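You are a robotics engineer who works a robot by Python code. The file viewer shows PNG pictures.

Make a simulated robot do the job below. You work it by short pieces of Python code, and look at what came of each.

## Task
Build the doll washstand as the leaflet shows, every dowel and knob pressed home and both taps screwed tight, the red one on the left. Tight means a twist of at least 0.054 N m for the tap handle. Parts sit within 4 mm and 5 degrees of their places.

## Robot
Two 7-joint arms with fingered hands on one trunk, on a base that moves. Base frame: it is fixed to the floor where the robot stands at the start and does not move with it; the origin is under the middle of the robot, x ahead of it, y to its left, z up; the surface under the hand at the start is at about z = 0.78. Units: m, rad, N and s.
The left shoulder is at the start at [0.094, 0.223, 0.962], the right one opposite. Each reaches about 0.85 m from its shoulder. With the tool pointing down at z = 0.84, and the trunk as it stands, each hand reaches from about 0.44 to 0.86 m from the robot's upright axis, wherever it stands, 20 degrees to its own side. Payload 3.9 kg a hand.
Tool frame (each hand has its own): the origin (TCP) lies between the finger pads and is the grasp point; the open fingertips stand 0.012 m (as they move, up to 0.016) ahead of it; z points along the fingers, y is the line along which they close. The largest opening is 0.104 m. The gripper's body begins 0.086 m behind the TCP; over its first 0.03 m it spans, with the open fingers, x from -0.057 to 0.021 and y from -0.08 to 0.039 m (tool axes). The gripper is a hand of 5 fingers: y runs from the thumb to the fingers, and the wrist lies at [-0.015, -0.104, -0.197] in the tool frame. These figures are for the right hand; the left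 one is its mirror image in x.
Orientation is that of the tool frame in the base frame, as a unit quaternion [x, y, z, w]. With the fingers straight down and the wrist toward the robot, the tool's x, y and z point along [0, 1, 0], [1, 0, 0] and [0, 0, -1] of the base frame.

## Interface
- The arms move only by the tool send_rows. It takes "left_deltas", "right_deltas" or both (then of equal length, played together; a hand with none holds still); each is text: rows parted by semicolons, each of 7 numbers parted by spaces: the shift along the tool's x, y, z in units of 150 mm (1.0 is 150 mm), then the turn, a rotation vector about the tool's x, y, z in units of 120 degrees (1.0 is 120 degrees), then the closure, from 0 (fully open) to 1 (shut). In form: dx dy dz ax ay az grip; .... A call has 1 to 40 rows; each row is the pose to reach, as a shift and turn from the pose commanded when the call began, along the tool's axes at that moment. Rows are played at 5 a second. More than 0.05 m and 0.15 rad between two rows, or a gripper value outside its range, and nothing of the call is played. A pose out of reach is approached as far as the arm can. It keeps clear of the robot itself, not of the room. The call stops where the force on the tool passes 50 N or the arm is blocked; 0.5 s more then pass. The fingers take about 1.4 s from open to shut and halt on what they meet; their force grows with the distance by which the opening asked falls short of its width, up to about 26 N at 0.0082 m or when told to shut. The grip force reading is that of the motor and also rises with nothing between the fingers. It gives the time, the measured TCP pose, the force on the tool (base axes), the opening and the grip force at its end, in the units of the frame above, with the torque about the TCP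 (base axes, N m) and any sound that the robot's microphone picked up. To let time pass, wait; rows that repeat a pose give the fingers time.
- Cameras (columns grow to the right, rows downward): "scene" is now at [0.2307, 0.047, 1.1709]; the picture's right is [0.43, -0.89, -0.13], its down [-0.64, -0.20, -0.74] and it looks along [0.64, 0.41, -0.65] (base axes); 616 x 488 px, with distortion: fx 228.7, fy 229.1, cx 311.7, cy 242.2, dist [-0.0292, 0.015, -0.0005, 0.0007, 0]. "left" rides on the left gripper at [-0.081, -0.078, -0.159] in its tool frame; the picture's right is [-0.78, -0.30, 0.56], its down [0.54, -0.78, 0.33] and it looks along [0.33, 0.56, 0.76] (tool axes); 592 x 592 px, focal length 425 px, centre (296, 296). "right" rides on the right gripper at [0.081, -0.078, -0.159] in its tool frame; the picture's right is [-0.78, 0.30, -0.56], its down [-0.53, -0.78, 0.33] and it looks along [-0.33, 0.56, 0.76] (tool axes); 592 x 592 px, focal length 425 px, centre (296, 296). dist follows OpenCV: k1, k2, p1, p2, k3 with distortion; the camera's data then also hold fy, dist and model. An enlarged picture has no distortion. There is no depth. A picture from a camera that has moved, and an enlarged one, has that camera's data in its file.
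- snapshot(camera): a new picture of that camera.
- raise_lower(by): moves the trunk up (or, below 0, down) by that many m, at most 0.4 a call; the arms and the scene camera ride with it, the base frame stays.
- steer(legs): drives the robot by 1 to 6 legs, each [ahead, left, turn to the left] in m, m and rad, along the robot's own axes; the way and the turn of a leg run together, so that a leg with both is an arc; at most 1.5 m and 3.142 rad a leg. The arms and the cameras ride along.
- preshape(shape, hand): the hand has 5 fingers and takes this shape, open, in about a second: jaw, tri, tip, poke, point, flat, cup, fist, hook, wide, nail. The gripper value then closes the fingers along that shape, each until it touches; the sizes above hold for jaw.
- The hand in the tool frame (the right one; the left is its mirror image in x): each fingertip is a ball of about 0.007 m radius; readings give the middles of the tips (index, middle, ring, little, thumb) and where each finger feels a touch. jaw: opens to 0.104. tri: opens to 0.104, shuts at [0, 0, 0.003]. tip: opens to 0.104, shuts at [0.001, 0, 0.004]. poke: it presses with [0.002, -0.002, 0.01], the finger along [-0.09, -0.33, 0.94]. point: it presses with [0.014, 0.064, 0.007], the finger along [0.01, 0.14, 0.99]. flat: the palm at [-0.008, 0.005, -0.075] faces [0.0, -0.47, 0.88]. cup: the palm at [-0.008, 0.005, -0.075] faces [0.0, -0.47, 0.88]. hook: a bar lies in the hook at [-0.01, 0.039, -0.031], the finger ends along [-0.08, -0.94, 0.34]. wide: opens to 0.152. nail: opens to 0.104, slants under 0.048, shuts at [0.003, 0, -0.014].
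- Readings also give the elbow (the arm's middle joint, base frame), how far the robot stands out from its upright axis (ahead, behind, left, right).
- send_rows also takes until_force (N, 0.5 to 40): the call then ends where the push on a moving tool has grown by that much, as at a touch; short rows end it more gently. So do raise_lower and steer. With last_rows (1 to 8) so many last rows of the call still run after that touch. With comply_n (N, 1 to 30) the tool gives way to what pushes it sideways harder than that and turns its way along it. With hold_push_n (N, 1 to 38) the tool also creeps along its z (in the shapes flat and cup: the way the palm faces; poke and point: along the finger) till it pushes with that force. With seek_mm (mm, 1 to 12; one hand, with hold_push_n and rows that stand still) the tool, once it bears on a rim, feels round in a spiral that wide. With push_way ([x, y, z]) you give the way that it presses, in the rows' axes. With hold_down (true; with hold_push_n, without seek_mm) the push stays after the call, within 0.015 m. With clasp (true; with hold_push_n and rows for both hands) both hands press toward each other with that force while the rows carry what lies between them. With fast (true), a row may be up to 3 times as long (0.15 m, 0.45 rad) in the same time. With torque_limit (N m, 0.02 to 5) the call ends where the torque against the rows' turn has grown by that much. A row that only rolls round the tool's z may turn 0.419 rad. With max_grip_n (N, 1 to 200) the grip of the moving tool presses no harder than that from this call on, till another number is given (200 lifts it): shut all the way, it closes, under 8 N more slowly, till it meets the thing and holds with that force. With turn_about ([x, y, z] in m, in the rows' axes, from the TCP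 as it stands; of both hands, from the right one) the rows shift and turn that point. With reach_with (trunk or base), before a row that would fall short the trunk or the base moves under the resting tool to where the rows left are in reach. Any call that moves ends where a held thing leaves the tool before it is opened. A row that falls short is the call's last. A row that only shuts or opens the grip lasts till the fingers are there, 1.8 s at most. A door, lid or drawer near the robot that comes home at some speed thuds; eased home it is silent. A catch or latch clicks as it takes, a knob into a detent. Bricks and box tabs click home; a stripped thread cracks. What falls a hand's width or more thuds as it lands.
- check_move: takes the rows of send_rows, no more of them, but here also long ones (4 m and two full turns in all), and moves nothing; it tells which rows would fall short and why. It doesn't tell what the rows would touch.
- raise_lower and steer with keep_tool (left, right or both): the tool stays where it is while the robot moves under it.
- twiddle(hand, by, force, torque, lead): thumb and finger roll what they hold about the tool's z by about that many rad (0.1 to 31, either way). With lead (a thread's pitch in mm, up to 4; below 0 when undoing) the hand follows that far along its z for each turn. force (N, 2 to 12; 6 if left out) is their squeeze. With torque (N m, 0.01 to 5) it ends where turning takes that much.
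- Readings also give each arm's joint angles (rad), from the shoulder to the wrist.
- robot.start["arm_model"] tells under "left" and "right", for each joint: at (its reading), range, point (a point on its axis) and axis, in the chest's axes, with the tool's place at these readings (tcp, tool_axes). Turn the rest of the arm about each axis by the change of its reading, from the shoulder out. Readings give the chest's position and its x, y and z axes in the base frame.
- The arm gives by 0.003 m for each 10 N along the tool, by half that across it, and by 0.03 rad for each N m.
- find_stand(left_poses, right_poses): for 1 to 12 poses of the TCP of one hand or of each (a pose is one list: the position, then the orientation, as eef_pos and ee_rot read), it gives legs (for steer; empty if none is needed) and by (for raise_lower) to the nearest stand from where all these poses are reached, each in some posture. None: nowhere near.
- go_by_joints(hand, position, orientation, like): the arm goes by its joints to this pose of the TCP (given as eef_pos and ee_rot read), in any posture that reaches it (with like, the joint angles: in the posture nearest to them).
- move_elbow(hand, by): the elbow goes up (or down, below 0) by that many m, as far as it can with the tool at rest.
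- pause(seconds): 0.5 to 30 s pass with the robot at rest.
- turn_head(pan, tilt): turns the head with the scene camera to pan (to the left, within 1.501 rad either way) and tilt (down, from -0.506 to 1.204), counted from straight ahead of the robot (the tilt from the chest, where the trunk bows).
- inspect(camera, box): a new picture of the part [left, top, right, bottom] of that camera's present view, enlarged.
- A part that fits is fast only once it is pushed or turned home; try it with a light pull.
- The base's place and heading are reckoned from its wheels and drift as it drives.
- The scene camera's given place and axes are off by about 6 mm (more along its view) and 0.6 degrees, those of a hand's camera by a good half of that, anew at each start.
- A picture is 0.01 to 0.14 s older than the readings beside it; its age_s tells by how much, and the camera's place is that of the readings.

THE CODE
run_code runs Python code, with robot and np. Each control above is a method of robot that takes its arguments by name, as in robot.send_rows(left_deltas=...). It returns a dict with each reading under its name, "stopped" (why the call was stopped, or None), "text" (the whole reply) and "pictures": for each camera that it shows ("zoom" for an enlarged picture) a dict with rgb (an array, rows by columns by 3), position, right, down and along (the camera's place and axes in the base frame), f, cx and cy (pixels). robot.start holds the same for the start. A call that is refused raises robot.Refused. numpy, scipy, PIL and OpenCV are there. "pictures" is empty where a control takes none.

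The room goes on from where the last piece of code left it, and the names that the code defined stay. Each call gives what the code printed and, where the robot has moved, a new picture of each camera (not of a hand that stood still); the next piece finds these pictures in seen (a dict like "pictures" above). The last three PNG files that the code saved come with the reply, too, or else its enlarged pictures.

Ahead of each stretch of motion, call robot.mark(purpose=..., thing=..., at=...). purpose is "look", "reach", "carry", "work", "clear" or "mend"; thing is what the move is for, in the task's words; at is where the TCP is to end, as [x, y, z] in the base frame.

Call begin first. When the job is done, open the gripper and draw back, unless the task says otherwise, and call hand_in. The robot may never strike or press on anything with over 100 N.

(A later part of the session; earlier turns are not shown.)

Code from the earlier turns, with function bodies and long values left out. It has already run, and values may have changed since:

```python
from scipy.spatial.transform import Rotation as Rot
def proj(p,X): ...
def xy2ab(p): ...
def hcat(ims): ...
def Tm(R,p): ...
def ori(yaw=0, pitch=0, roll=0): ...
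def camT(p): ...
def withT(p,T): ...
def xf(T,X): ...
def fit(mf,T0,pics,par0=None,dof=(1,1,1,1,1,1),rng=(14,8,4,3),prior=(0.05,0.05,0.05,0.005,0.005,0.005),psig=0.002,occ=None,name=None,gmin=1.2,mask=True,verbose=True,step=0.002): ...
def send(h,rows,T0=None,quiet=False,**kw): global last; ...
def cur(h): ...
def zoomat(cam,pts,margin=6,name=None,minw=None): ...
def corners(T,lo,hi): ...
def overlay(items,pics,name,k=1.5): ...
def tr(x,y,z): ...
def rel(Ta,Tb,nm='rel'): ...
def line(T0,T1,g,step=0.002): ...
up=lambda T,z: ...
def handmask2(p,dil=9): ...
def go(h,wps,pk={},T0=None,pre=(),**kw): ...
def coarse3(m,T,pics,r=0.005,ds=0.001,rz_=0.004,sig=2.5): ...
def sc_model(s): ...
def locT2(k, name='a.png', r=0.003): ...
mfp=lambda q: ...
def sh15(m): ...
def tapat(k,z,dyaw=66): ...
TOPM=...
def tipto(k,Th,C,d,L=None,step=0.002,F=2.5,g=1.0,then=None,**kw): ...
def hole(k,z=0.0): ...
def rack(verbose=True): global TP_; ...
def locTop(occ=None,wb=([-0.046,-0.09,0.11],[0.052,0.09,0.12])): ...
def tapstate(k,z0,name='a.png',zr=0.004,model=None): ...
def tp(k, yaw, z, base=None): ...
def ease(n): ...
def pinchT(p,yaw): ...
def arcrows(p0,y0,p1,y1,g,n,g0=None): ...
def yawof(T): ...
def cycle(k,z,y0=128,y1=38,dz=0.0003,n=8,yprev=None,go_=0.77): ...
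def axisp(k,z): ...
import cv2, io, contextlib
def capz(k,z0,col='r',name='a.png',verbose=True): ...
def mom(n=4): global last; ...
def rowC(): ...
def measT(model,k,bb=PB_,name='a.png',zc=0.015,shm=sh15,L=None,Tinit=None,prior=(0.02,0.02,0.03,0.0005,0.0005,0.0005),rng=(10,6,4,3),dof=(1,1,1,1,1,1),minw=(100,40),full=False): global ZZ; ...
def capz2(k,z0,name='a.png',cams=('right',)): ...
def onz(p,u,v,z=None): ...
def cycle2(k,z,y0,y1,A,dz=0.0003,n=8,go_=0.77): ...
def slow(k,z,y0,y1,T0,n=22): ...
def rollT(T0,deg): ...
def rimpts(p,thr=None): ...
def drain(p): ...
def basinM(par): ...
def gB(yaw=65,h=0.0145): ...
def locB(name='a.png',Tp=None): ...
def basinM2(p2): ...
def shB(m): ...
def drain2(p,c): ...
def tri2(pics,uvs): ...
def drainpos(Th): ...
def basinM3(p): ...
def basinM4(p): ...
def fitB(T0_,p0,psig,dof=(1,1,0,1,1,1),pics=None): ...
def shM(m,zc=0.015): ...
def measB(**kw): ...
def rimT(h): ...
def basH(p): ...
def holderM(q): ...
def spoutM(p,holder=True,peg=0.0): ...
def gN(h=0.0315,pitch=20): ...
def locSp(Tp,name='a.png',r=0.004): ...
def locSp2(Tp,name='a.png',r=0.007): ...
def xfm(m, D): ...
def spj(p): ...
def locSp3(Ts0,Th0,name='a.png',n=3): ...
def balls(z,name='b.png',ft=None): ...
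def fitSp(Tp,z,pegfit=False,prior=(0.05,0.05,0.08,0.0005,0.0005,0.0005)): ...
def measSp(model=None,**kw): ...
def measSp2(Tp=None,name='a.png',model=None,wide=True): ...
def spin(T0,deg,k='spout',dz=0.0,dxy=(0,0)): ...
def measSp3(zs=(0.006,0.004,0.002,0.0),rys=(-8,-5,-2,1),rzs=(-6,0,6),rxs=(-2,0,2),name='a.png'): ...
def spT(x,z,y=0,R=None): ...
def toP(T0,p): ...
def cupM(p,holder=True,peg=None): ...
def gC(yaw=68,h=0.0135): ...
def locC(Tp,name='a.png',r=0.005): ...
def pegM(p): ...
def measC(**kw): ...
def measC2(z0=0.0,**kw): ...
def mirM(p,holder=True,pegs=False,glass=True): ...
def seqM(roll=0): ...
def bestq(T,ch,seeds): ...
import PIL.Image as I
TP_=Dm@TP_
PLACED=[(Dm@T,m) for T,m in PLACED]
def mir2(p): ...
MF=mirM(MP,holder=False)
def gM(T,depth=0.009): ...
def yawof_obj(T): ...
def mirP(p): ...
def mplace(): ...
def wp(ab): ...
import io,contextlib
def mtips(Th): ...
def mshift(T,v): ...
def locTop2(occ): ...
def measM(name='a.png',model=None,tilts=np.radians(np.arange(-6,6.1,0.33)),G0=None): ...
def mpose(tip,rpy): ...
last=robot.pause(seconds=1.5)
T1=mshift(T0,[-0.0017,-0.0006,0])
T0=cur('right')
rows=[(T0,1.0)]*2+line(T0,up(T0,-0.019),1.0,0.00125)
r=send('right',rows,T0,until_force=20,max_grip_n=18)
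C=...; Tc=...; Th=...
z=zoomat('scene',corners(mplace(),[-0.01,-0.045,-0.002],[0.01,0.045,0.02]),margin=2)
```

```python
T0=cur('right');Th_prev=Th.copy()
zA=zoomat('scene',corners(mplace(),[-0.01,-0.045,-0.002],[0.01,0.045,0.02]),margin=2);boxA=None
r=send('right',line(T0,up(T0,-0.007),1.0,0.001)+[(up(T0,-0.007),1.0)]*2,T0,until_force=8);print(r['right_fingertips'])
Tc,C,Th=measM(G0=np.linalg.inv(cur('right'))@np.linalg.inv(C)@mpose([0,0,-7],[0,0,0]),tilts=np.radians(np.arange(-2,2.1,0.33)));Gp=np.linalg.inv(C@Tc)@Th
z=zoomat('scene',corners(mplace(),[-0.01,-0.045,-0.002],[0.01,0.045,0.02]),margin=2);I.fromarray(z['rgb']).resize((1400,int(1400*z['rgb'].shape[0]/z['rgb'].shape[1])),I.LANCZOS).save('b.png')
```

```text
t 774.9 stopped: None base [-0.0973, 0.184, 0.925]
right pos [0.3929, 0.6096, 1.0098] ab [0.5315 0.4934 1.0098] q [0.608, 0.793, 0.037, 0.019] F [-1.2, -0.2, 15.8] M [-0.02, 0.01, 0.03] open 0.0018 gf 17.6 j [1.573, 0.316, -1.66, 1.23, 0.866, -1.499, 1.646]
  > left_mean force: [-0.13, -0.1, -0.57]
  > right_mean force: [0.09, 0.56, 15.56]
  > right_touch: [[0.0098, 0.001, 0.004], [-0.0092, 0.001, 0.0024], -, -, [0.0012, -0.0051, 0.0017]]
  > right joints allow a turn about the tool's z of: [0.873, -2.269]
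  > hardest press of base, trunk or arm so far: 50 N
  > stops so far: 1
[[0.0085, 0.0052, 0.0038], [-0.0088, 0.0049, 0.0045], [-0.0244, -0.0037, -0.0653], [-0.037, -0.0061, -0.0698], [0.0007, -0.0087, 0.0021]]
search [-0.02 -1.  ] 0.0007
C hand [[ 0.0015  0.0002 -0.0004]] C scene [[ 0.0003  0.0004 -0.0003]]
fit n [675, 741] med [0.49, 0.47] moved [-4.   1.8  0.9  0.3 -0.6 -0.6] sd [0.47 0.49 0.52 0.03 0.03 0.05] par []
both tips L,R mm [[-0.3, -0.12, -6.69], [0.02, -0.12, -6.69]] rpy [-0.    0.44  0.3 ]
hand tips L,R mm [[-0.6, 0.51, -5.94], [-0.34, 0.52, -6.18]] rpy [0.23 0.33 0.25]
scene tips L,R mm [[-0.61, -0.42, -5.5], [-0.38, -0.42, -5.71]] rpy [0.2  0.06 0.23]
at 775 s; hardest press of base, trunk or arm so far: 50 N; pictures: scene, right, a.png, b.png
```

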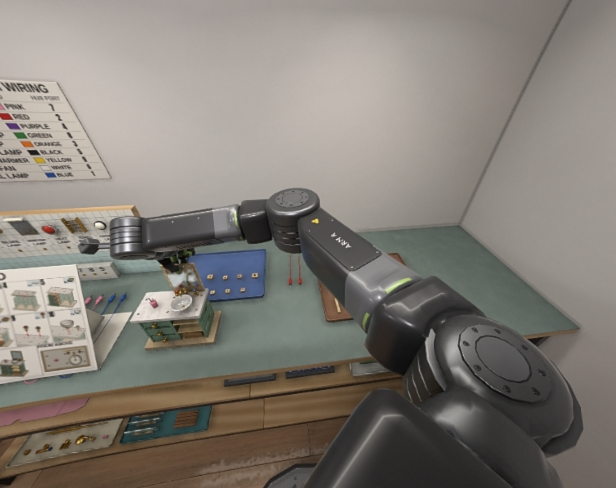

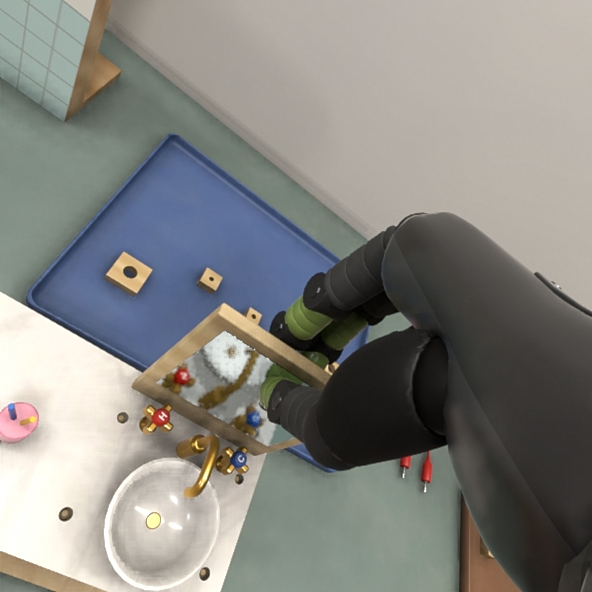

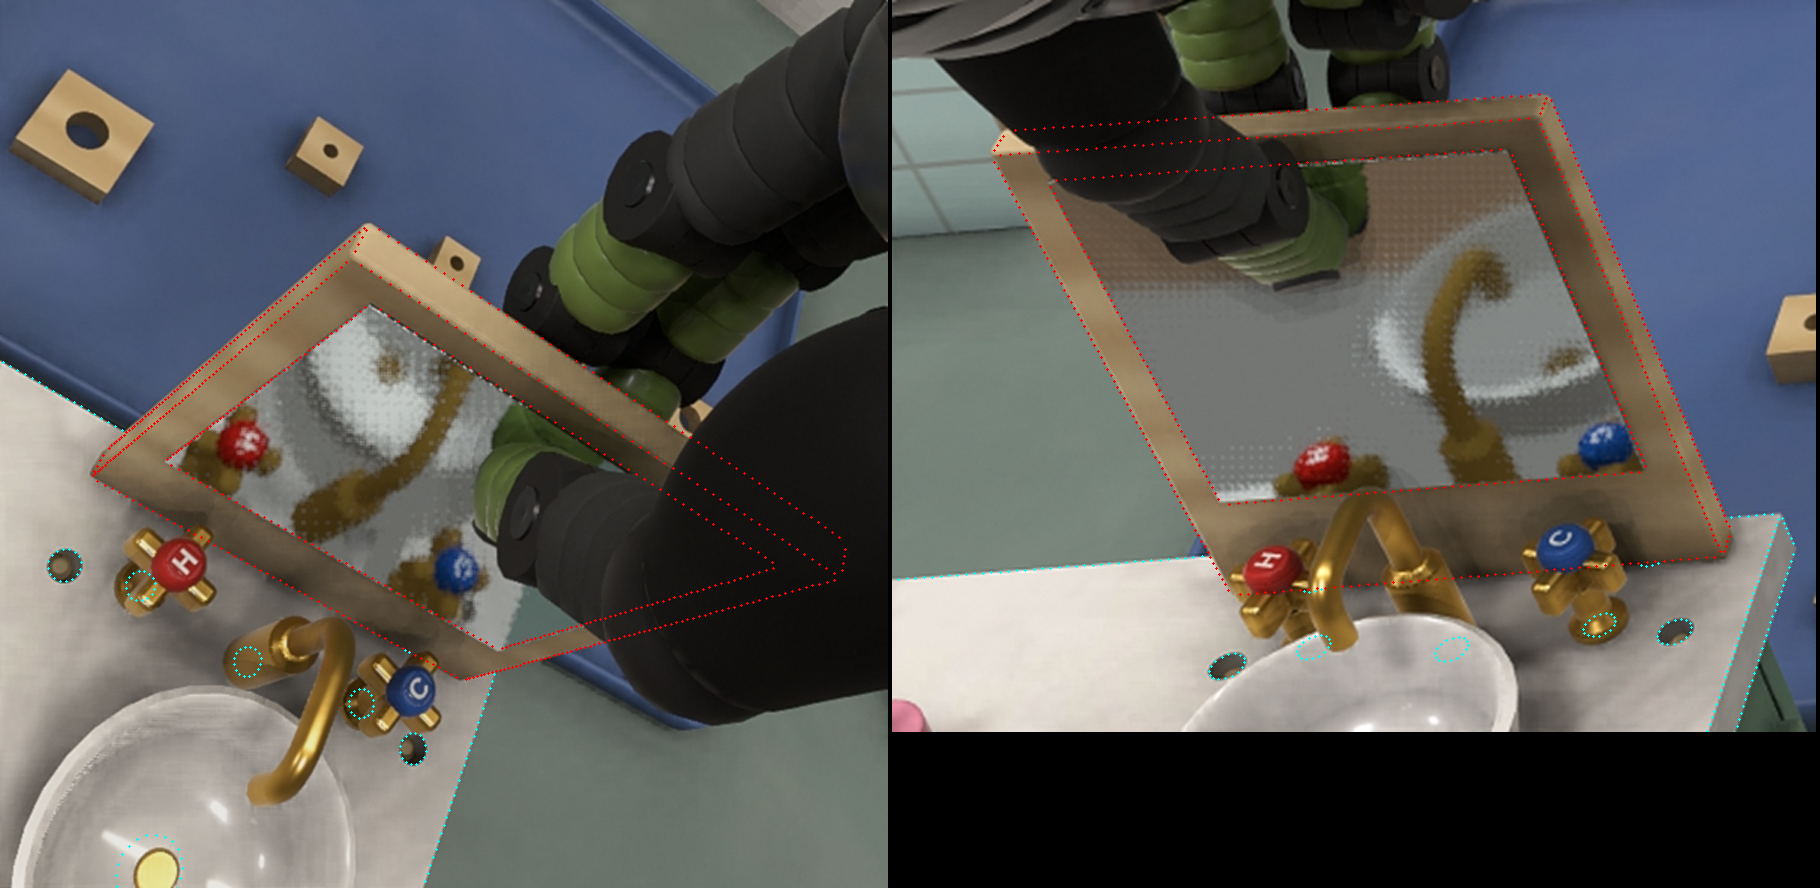

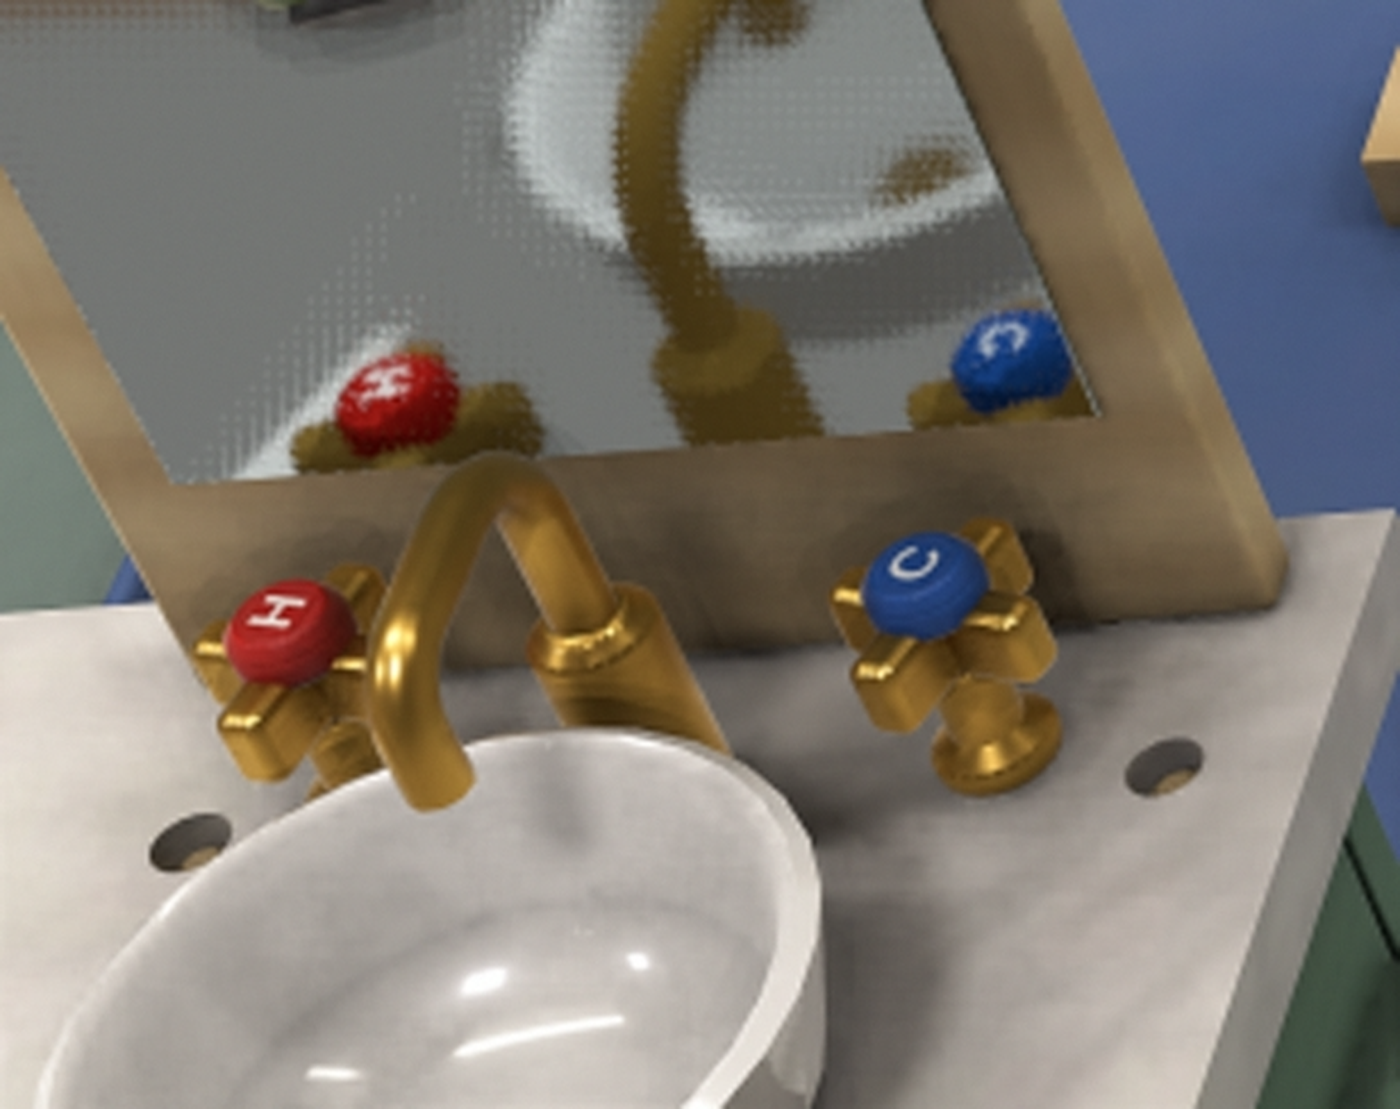

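```python
T0=C@Tc;print('balls',(xf(np.linalg.inv(Th)@T0,np.array(last['right_fingertips']))*1000).round(1).tolist())
TMIR=Th.copy()
def overM(y,h,off=np.array([0,-0.002,0.004])):
    R=ori(yawof_obj(TMIR));X=xf(TMIR,np.array([[0,y,0.110+0.0067+h]]))[0];return Tm(R,X-R@off)
Ta=overM(0.03,0.006);print(xy2ab(Ta[:3,3]))
robot.mark(purpose='work',thing='mirror',at=[float(x) for x in overM(0.03,0)[:3,3]])
# the command lies about 5 mm under the measured pose while it presses
pre=[(up(T0,0.003),1.0),(up(T0,0.007),1.0),(up(T0,0.007),0.86),(up(T0,0.008),0.80)]
Tb_=overM(0.008,0.004);Tb_[2,3]+=0.004;Tc_=up(Ta,0.004)
r=go('right',[(Tb_,0.80,0.012),(up(overM(0.02,0.006),0.005),0.92,0.012),(Tc_,1.0,0.012)],T0=T0,pre=pre,pk=dict(blend=0.006),hold=2,max_grip_n=12);print(r['right_fingertips'])
z1=handmask2(zoomat('right',corners(TMIR,[-0.012,-0.047,-0.012],[0.012,0.047,0.125]),margin=10),11)
zs=zoomat('scene',corners(TMIR,[-0.012,-0.047,-0.012],[0.012,0.047,0.135]),margin=4);overlay([(TMIR,MF)],[z1,zs],'a.png')
```

```text
balls [[7.0, 8.1, 89.4], [7.3, -9.2, 88.4], [-7.0, -26.2, 156.9], [-9.4, -38.9, 161.0], [-6.7, -0.2, 89.7]]
[0.5345 0.5228 1.0441]
elbow z 1.23 1.23 1.23 1.24 1.24 1.24 | least margin 0.47 j6
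t 778.4 stopped: None base [-0.0973, 0.1839, 0.925]
right pos [0.3874, 0.6407, 1.0378] ab [0.5339 0.5249 1.0378] q [0.623, 0.782, -0.005, 0.002] F [0.4, 0.6, -1.2] M [0.01, 0.02, 0.03] open 0.0001 gf 11.7 j [1.606, 0.176, -1.59, 0.963, 0.962, -1.529, 1.501]
  > left_mean force: [-0.11, -0.03, -0.01]
  > right_mean force: [-0.01, 0.31, 0.44]
  > right joints allow a turn about the tool's z of: [0.524, -1.92]
  > hardest press of base, trunk or arm so far: 50 N
  > stops so far: 1
   rows 11 err mm [ -1.7  -0.1 -10.1] mrad [ 7. -7.  5.]
elbow [0.3774 0.2128 1.2362]
[[0.0087, 0.0028, 0.0039], [-0.0085, 0.0041, 0.0034], [-0.0252, -0.0066, -0.0556], [-0.0364, -0.008, -0.0624], [0.0002, -0.0057, 0.0013]]
at 778 s; hardest press of base, trunk or arm so far: 50 N; pictures: scene, right, a.png
```

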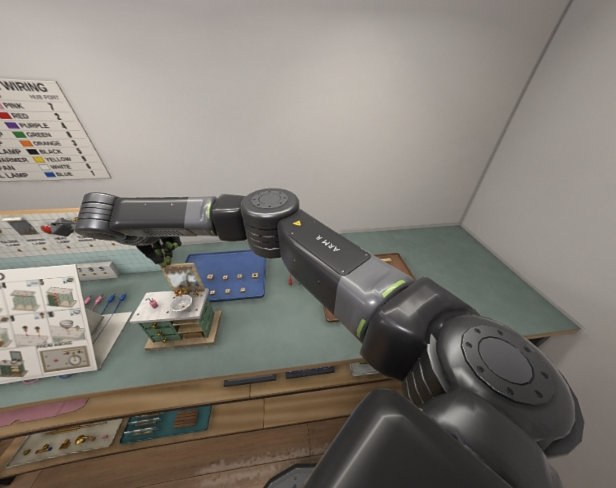

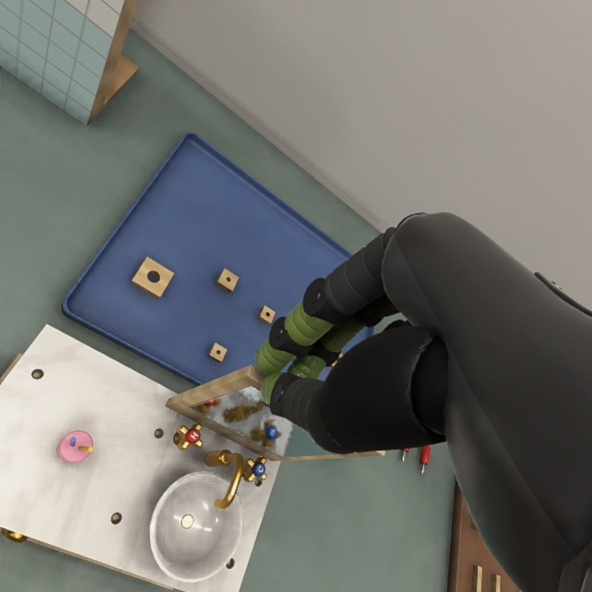

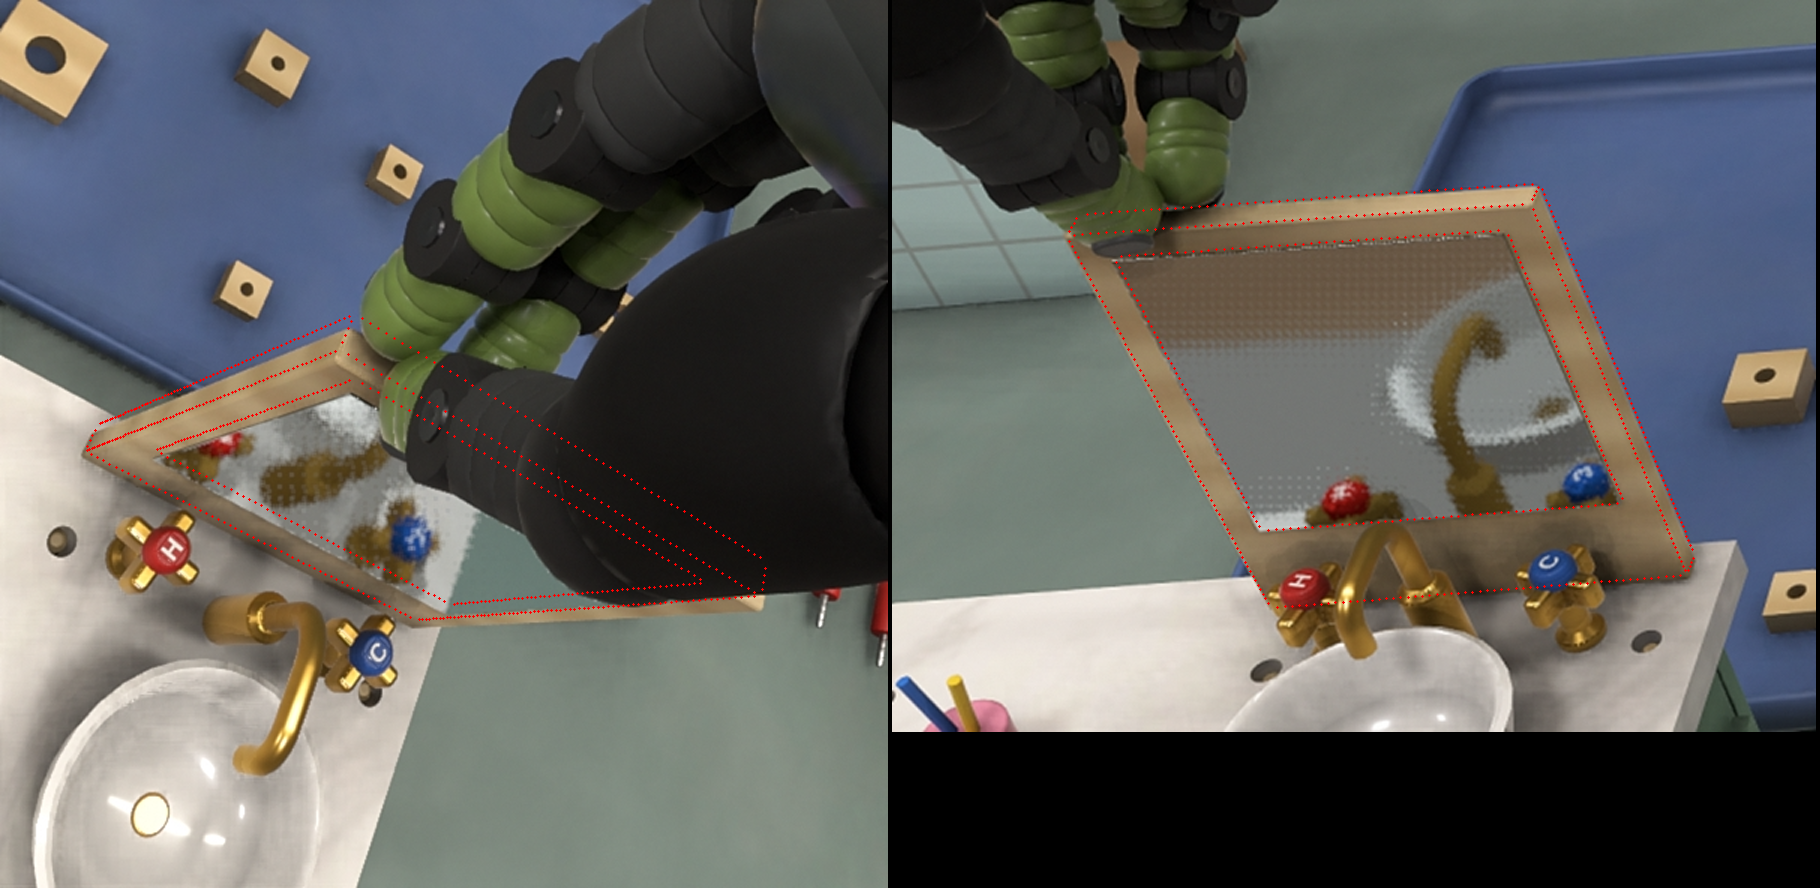

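```python
def ballsM():
    z1=handmask2(zoomat('right',corners(TMIR,[-0.012,-0.047,-0.012],[0.012,0.047,0.125]),margin=10),11)
    with contextlib.redirect_stdout(io.StringIO()): Ti=coarse3(MF,TMIR,[z1],r=0.004,ds=0.0005,rz_=0.002)
    T,_=fit(MF,Ti,[z1],rng=(6,4,3),prior=(0.005,0.01,0.01,0.002,0.002,0.001),step=0.001,occ=PLACED);rel(TMIR,T)
    B=xf(np.linalg.inv(T)@cur('right'),np.array(last['right_fingertips']))[[0,1,4]];print('balls (index, middle, thumb)',(B*1000).round(1).tolist())
    overlay([(T,MF)],[z1],'a.png');return T,B
T_,B_=ballsM()
```

```text
fit n [650] med [0.34] moved [ 2.8 -4.2 -4.3  0.6  0.2 -0.4] sd [1.05 0.68 1.24 0.12 0.18 0.45] par []
rel mm [-1.94  0.19  0.15] deg [ 0.16 -0.24 -0.25]
balls (index, middle, thumb) [[5.4, 38.6, 116.3], [6.7, 21.4, 117.0], [-3.1, 30.2, 119.0]]
at 778 s; hardest press of base, trunk or arm so far: 50 N; pictures: a.png
```

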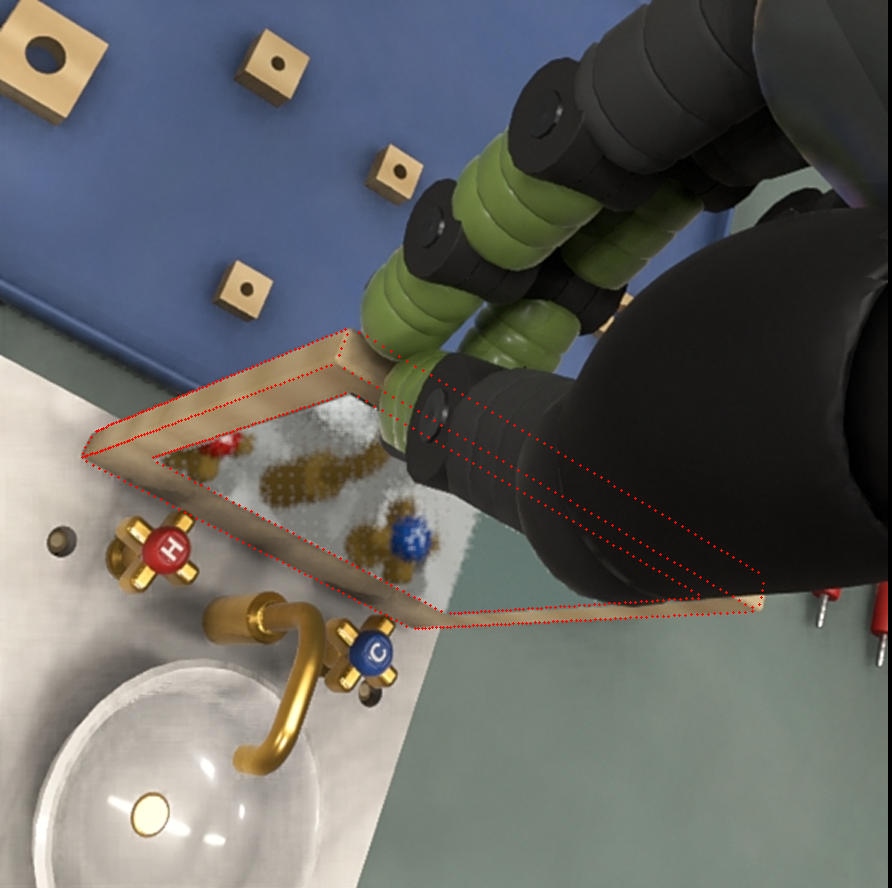

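```python
T0=cur('right');T1=mshift(T0,[-0.0032,-0.001,0.0012])
rows=[(mshift(T0,[-0.001,0,0.0015]),1.0),(T1,1.0)]+line(T1,up(T1,-0.018),1.0,0.0015)
r=send('right',rows,T0,until_force=20);print(r['right_fingertips'])
def measM2(name='a.png'):
    rack();zw,C,zs,Cs=locTop2(PLACED+[(TMIR,MF)])
    z1=handmask2(zoomat('right',corners(np.linalg.inv(C)@TMIR,[-0.012,-0.047,-0.012],[0.012,0.047,0.115]),margin=6),11);z1=withT(z1,C@camT(z1))
    z2=zoomat('scene',corners(np.linalg.inv(Cs)@TMIR,[-0.006,-0.047,-0.012],[0.006,0.047,0.112]),margin=3);z2=handmask2(withT(z2,Cs@camT(z2)),9)
    oc2=PLACED+[(TP_,TOPM)]
    T,_=fit(MF,TMIR,[z1,z2],rng=(8,6,4,3),prior=(0.01,0.01,0.02,0.001,0.001,0.001),step=0.001,occ=oc2)
    Ts,_=fit(MF,mplace()@tr(0,0,0.001),[z2],dof=(1,1,0,0,0,1),rng=(8,6,4,3),prior=(0.01,0.02,0.005,0.001,0.001,0.002),step=0.001,occ=oc2,verbose=False)
    for nm,X in(('both',T),('scene, xy fixed',Ts)):
        D=np.linalg.inv(mplace())@X;print(nm,'bottom edge at dowels L,R mm',((xf(D,np.array([[0,0.03,0],[0,-0.03,0]]))-np.array([[0,0.03,0],[0,-0.03,0]]))*1000).round(2).tolist(),'rpy',np.degrees(Rot.from_matrix(D[:3,:3]).as_rotvec()).round(2))
    overlay([(T,MF),(TP_,TOPM)],[z1,z2],name,k=1.5);return C,T
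C,T_=measM2()
z=zoomat('scene',corners(mplace(),[-0.01,-0.045,-0.002],[0.01,0.045,0.02]),margin=2);I.fromarray(z['rgb']).resize((1400,int(1400*z['rgb'].shape[0]/z['rgb'].shape[1])),I.LANCZOS).save('b.png')
```

```text
t 781.5 stopped: stopped in row 13 (right hand): the force on the tool changed by as much as was asked; the commanded pose now lies on the row's line, as far along as the tool got base [-0.0973, 0.184, 0.925]
right pos [0.385, 0.6397, 1.0376] ab [0.5313 0.5246 1.0376] q [0.623, 0.782, -0.002, 0.002] F [-0.1, 0.2, 4.5] M [-0.04, -0.01, 0.05] open 0.0001 gf 12.1 j [1.627, 0.18, -1.623, 0.983, 0.986, -1.522, 1.524]
  > right joints allow a turn about the tool's z of: [0.524, -1.92]
  > hardest press of base, trunk or arm so far: 50 N
  > stops so far: 1
  > stopped in row 13 (right hand): the force on the tool changed by as much as was asked; the commanded pose now lies on the row's line, as far along as the tool got
[[0.0077, 0.0009, 0.0038], [-0.0101, 0.0004, 0.0029], [-0.0256, -0.005, -0.0638], [-0.0362, -0.0059, -0.0686], [0.0002, -0.0063, 0.0028]]
base mm [0.29 0.24 0.  ] deg [0.   0.   0.04]
top on base mm [-0.23  0.08  0.  ] deg [ 0.    0.   -0.24]
fit n [463, 526] med [0.96, 0.87] moved [17.  17.3 21.2 -1.9  1.2  1.4] sd [1.08 0.84 0.98 0.05 0.07 0.07] par []
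both bottom edge at dowels L,R mm [[-2.52, 0.88, 3.29], [-0.93, 0.91, 2.25]] rpy [0.98 1.43 1.52]
scene, xy fixed bottom edge at dowels L,R mm [[-0.0, -0.0, 1.68], [0.0, 0.0, 1.57]] rpy [ 0.11 -1.83 -0.  ]
at 782 s; hardest press of base, trunk or arm so far: 50 N; pictures: scene, a.png, b.png
```

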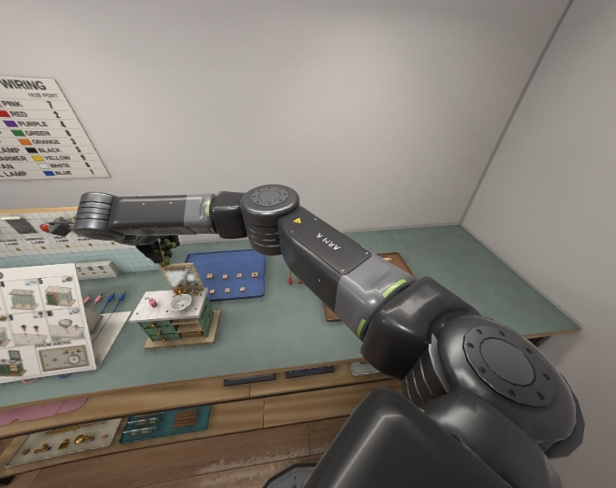

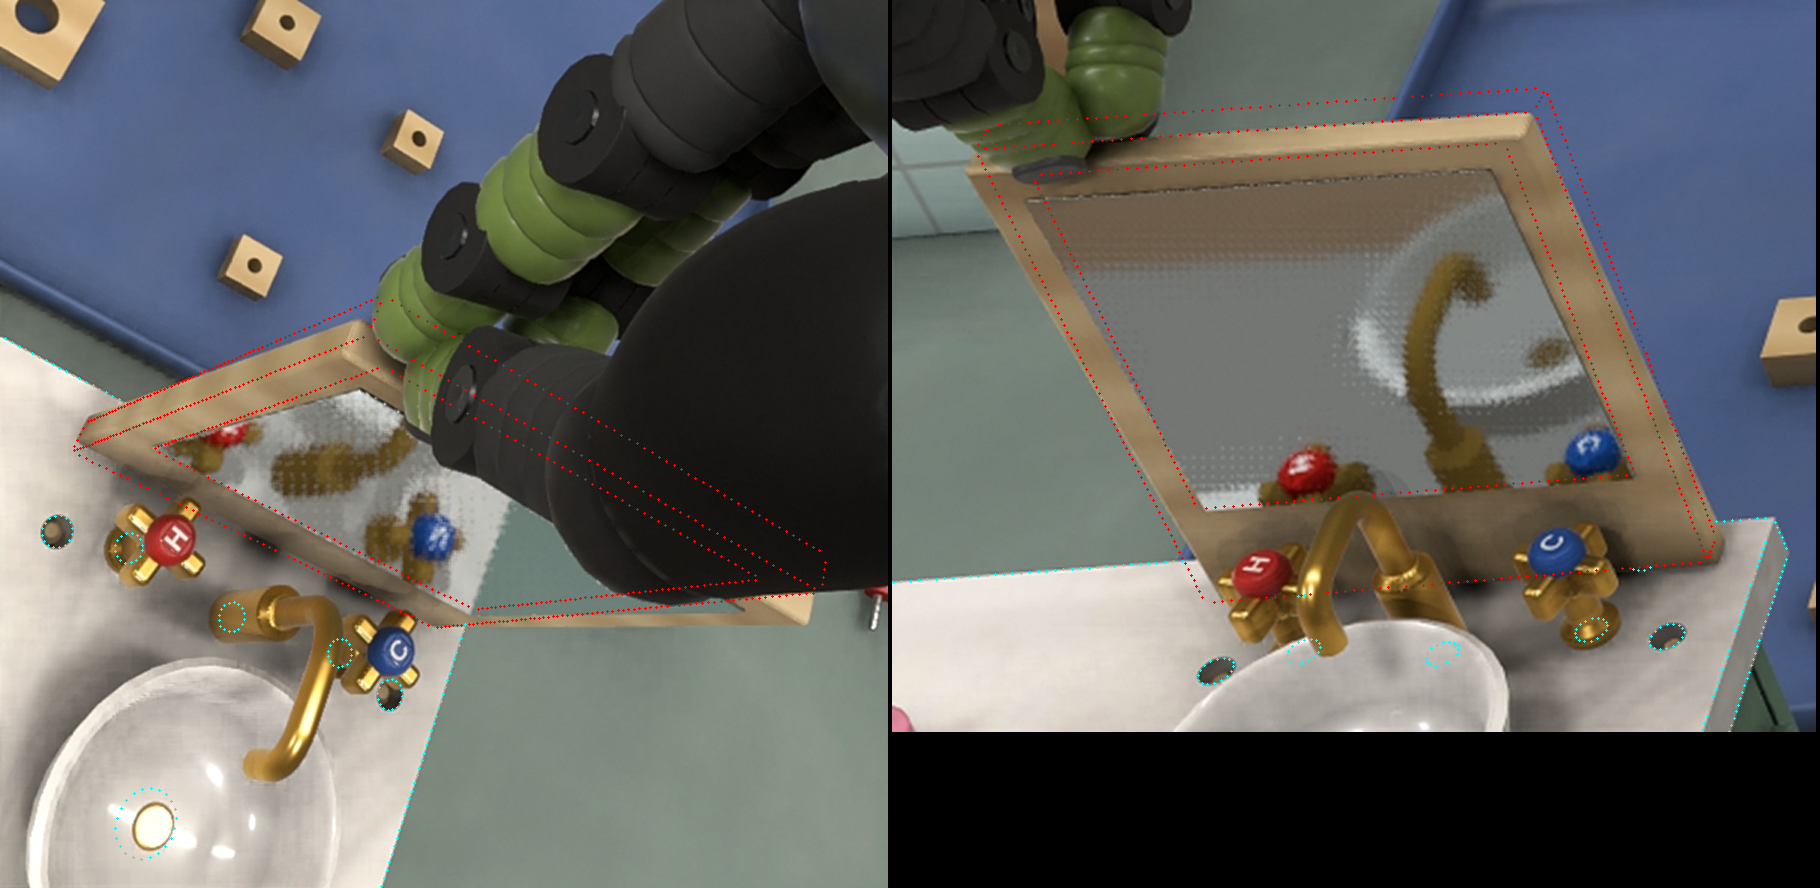

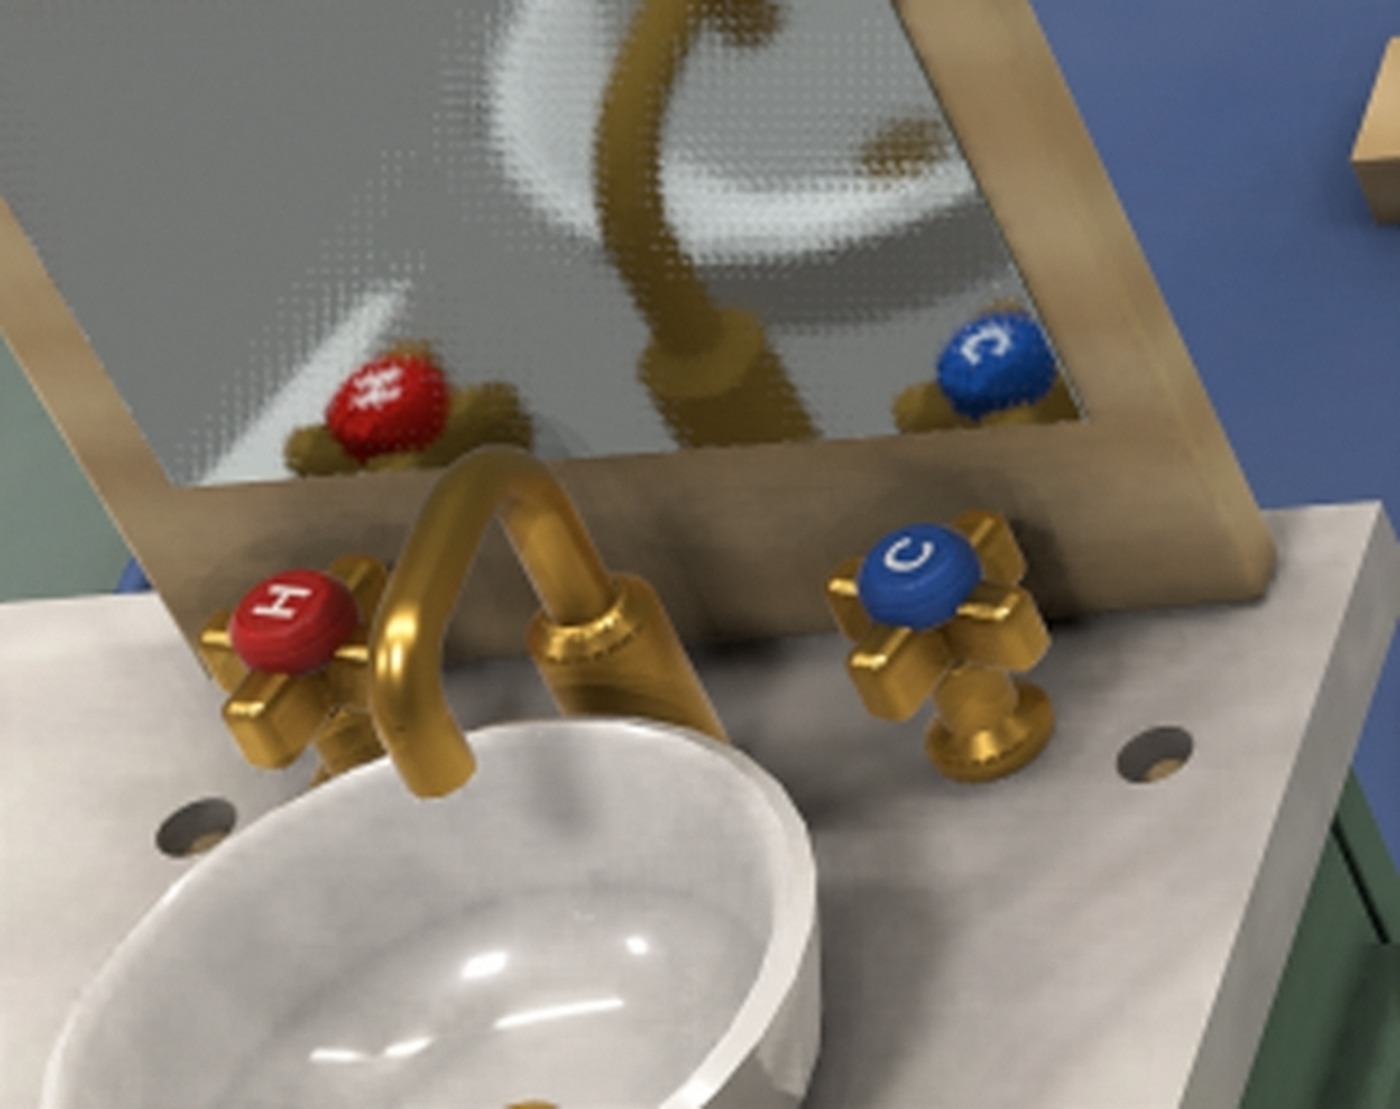

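```python
T0=cur('right')
robot.mark(purpose='work',thing='mirror',at=[float(x) for x in overM(-0.03,0)[:3,3]])
pre=[(mshift(T0,[0.0015,0,0]),1.0),(mshift(T0,[0.0035,0,0.0003]),1.0),(mshift(T0,[0.0038,0,0.003]),1.0),(mshift(T0,[0.0035,-0.002,0.008]),1.0)]
r=go('right',[(mshift(T0,[0.002,-0.03,0.010]),1.0,0.015),(mshift(T0,[0.0005,-0.06,0.007]),1.0,0.015)],T0=T0,pre=pre,pk=dict(blend=0.006,vend=0.005),hold=1);print(r['right_fingertips'])
C,T_=measM2();TMIR=T_
B=xf(np.linalg.inv(T_)@C@cur('right'),np.array(last['right_fingertips']))[[0,1,4]];print('balls (index, middle, thumb)',(B*1000).round(1).tolist())
```

```text
elbow z 1.24 1.24 1.24 1.24 1.24 1.24 | least margin 0.42 j6
t 783.9 stopped: None base [-0.0973, 0.1839, 0.925]
right pos [0.3982, 0.5788, 1.0426] ab [0.529  0.4623 1.0426] q [0.623, 0.782, -0.004, 0.0] F [0.1, 0.3, 0.7] M [0.02, 0.0, -0.01] open 0.0001 gf 11.7 j [1.632, 0.394, -1.602, 1.3, 0.981, -1.595, 1.597]
  > right joints allow a turn about the tool's z of: [1.047, -2.269]
  > hardest press of base, trunk or arm so far: 50 N
  > stops so far: 1
   rows 10 err mm [ 0.9  0.4 -3.1] mrad [ 7. -2.  3.]
elbow [0.4098 0.1466 1.2425]
[[0.0078, 0.0024, 0.0043], [-0.0089, 0.0012, 0.0038], [-0.0254, -0.0037, -0.0651], [-0.0371, -0.0045, -0.0713], [0.0014, -0.0037, 0.0023]]
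base mm [0.31 0.51 0.  ] deg [0.   0.   0.06]
top on base mm [-0.28 -0.11  0.  ] deg [ 0.    0.   -0.24]
fit n [837, 832] med [0.68, 0.45] moved [  1.2 -11.6  -1.3  -0.2   0.3   0.3] sd [0.6  0.47 0.56 0.04 0.04 0.04] par []
both bottom edge at dowels L,R mm [[-0.08, -0.11, 1.61], [0.15, -0.11, 1.54]] rpy [ 0.07 -0.23  0.23]
scene, xy fixed bottom edge at dowels L,R mm [[-0.0, -0.0, 1.88], [0.0, 0.0, 1.67]] rpy [ 0.2  -0.31 -0.  ]
balls (index, middle, thumb) [[3.7, -22.5, 120.6], [2.5, -39.2, 121.2], [-2.3, -28.9, 122.7]]
at 784 s; hardest press of base, trunk or arm so far: 50 N; pictures: scene, right, a.png
```

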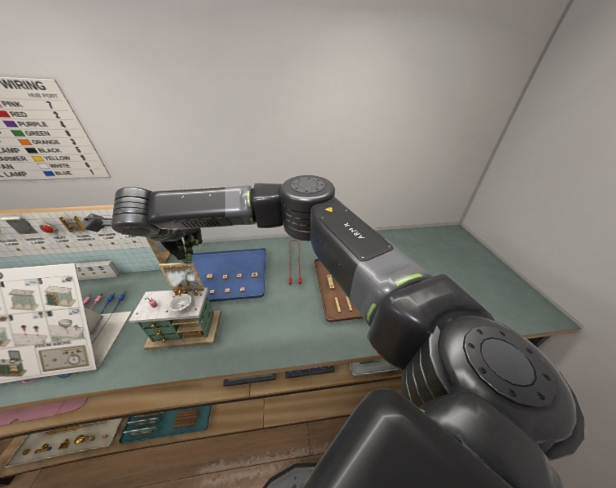

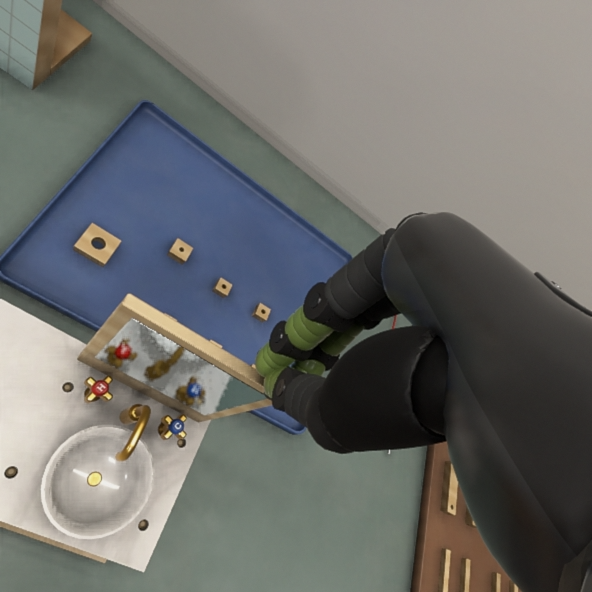

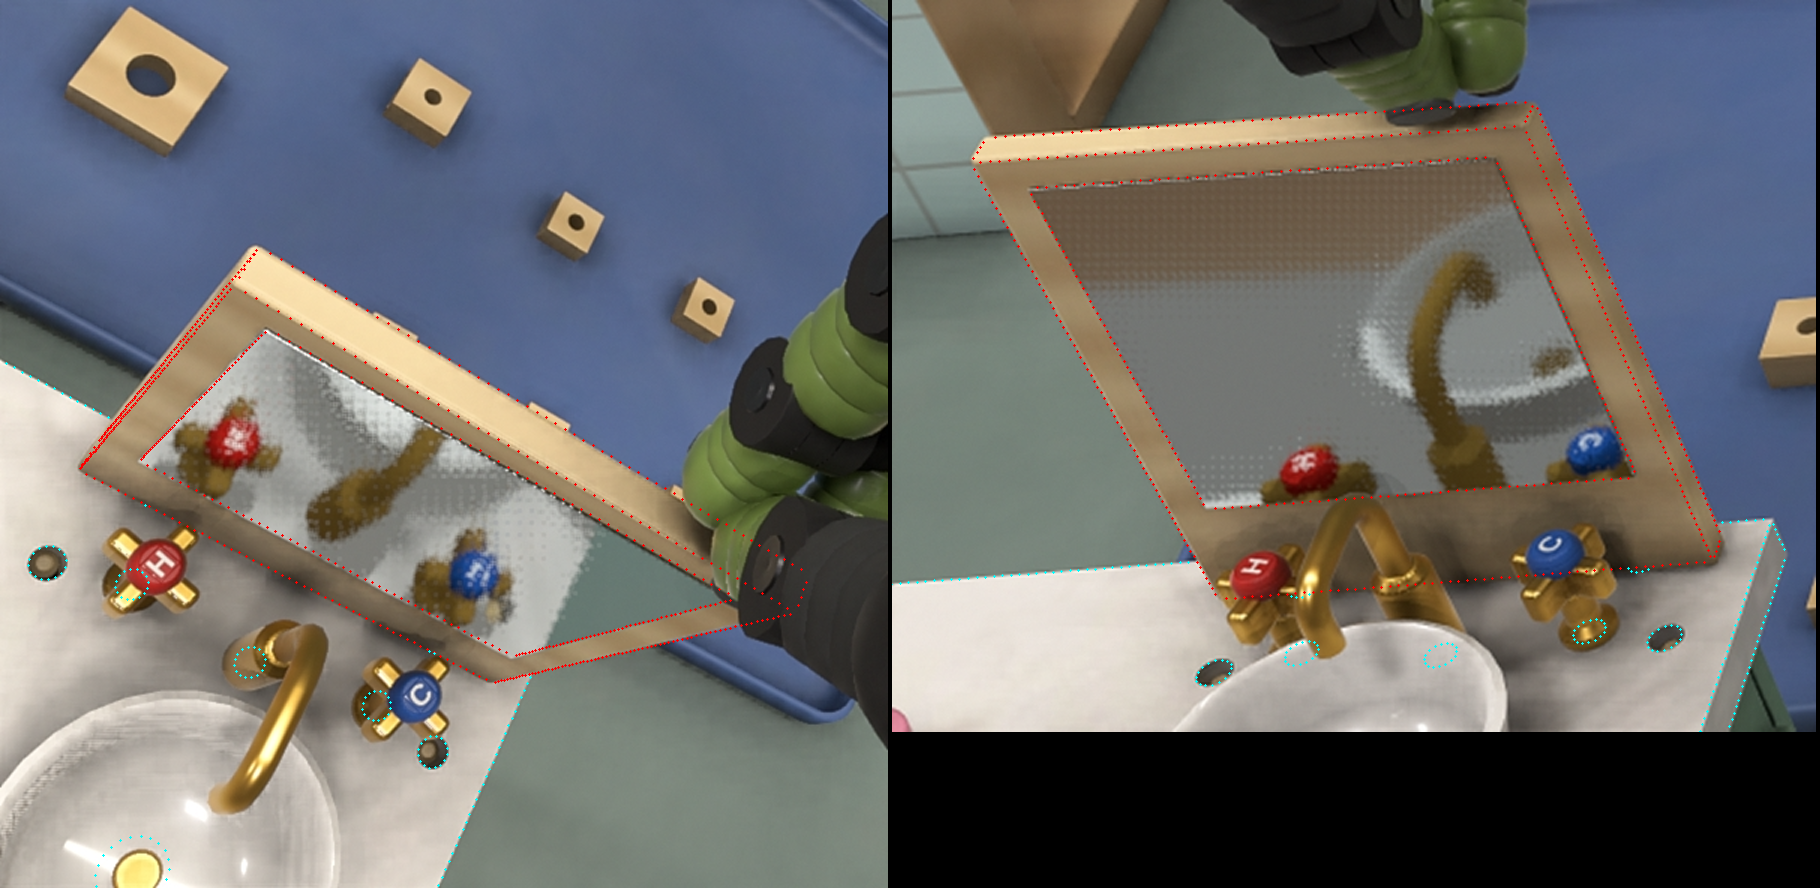

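```python
zw,C,zs,Cs=locTop2(PLACED+[(TMIR,MF)])
def edgeview(name):
    outs=[]
    for cam,Cc,pt in(('scene',Cs,[0,-0.034,0.002]),('right',C,[0,0.034,0.002])):
        z=zoomat(cam,corners(np.linalg.inv(Cc)@mplace()@tr(*pt),[-0.008,-0.013,-0.002],[0.008,0.013,0.004]),margin=1);z=withT(z,Cc@camT(z))
        uvc=proj(z,xf(mplace(),np.array([pt])))[0];hw=np.abs(proj(z,xf(mplace(),np.array([pt])+[0,0.017,0]))[0]-uvc).max()
        x0,y0=int(max(0,uvc[0]-hw)),int(max(0,uvc[1]-hw*0.7));crop=z['rgb'][y0:int(uvc[1]+hw*0.7),x0:int(uvc[0]+hw)];k=900/crop.shape[1]
        im=cv2.resize(np.clip(255*(crop/255.)**0.7,0,255).astype(np.uint8),None,fx=k,fy=k,interpolation=cv2.INTER_CUBIC);im2=im.copy()
        def dots(X,col):
            for u,v in proj(z,xf(mplace(),X)): cv2.circle(im2,(int(round((u-x0+0.5)*k-0.5)),int(round((v-y0+0.5)*k-0.5))),2,col,-1)
        ys=np.arange(-0.0435,0.0436,0.0015)
        for zz,col in((0,(255,0,0)),(0.0015,(255,255,0))): dots(np.c_[ys*0-0.003,ys,ys*0+zz],col);xs=np.linspace(-0.003,0.003,5);dots(np.c_[xs,xs*0-0.0435,xs*0+zz],col);dots(np.c_[xs,xs*0+0.0435,xs*0+zz],col)
        t=np.linspace(0,2*np.pi,24)
        for y in(-0.03,0.03):dots(np.c_[0.00255*np.cos(t),y+0.00255*np.sin(t),0*t],(0,255,255))
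        dots(np.c_[-0.019+0.003*np.cos(t),-0.039+0.003*np.sin(t),0*t],(0,255,255));dots(np.c_[ys*0+0.008,ys-0.0075,ys*0],(0,255,0))
        outs.append(np.vstack([im,im2]))
    I.fromarray(hcat(outs)).save(name)
edgeview('a.png')
```

```text
at 784 s; hardest press of base, trunk or arm so far: 50 N; pictures: a.png
```

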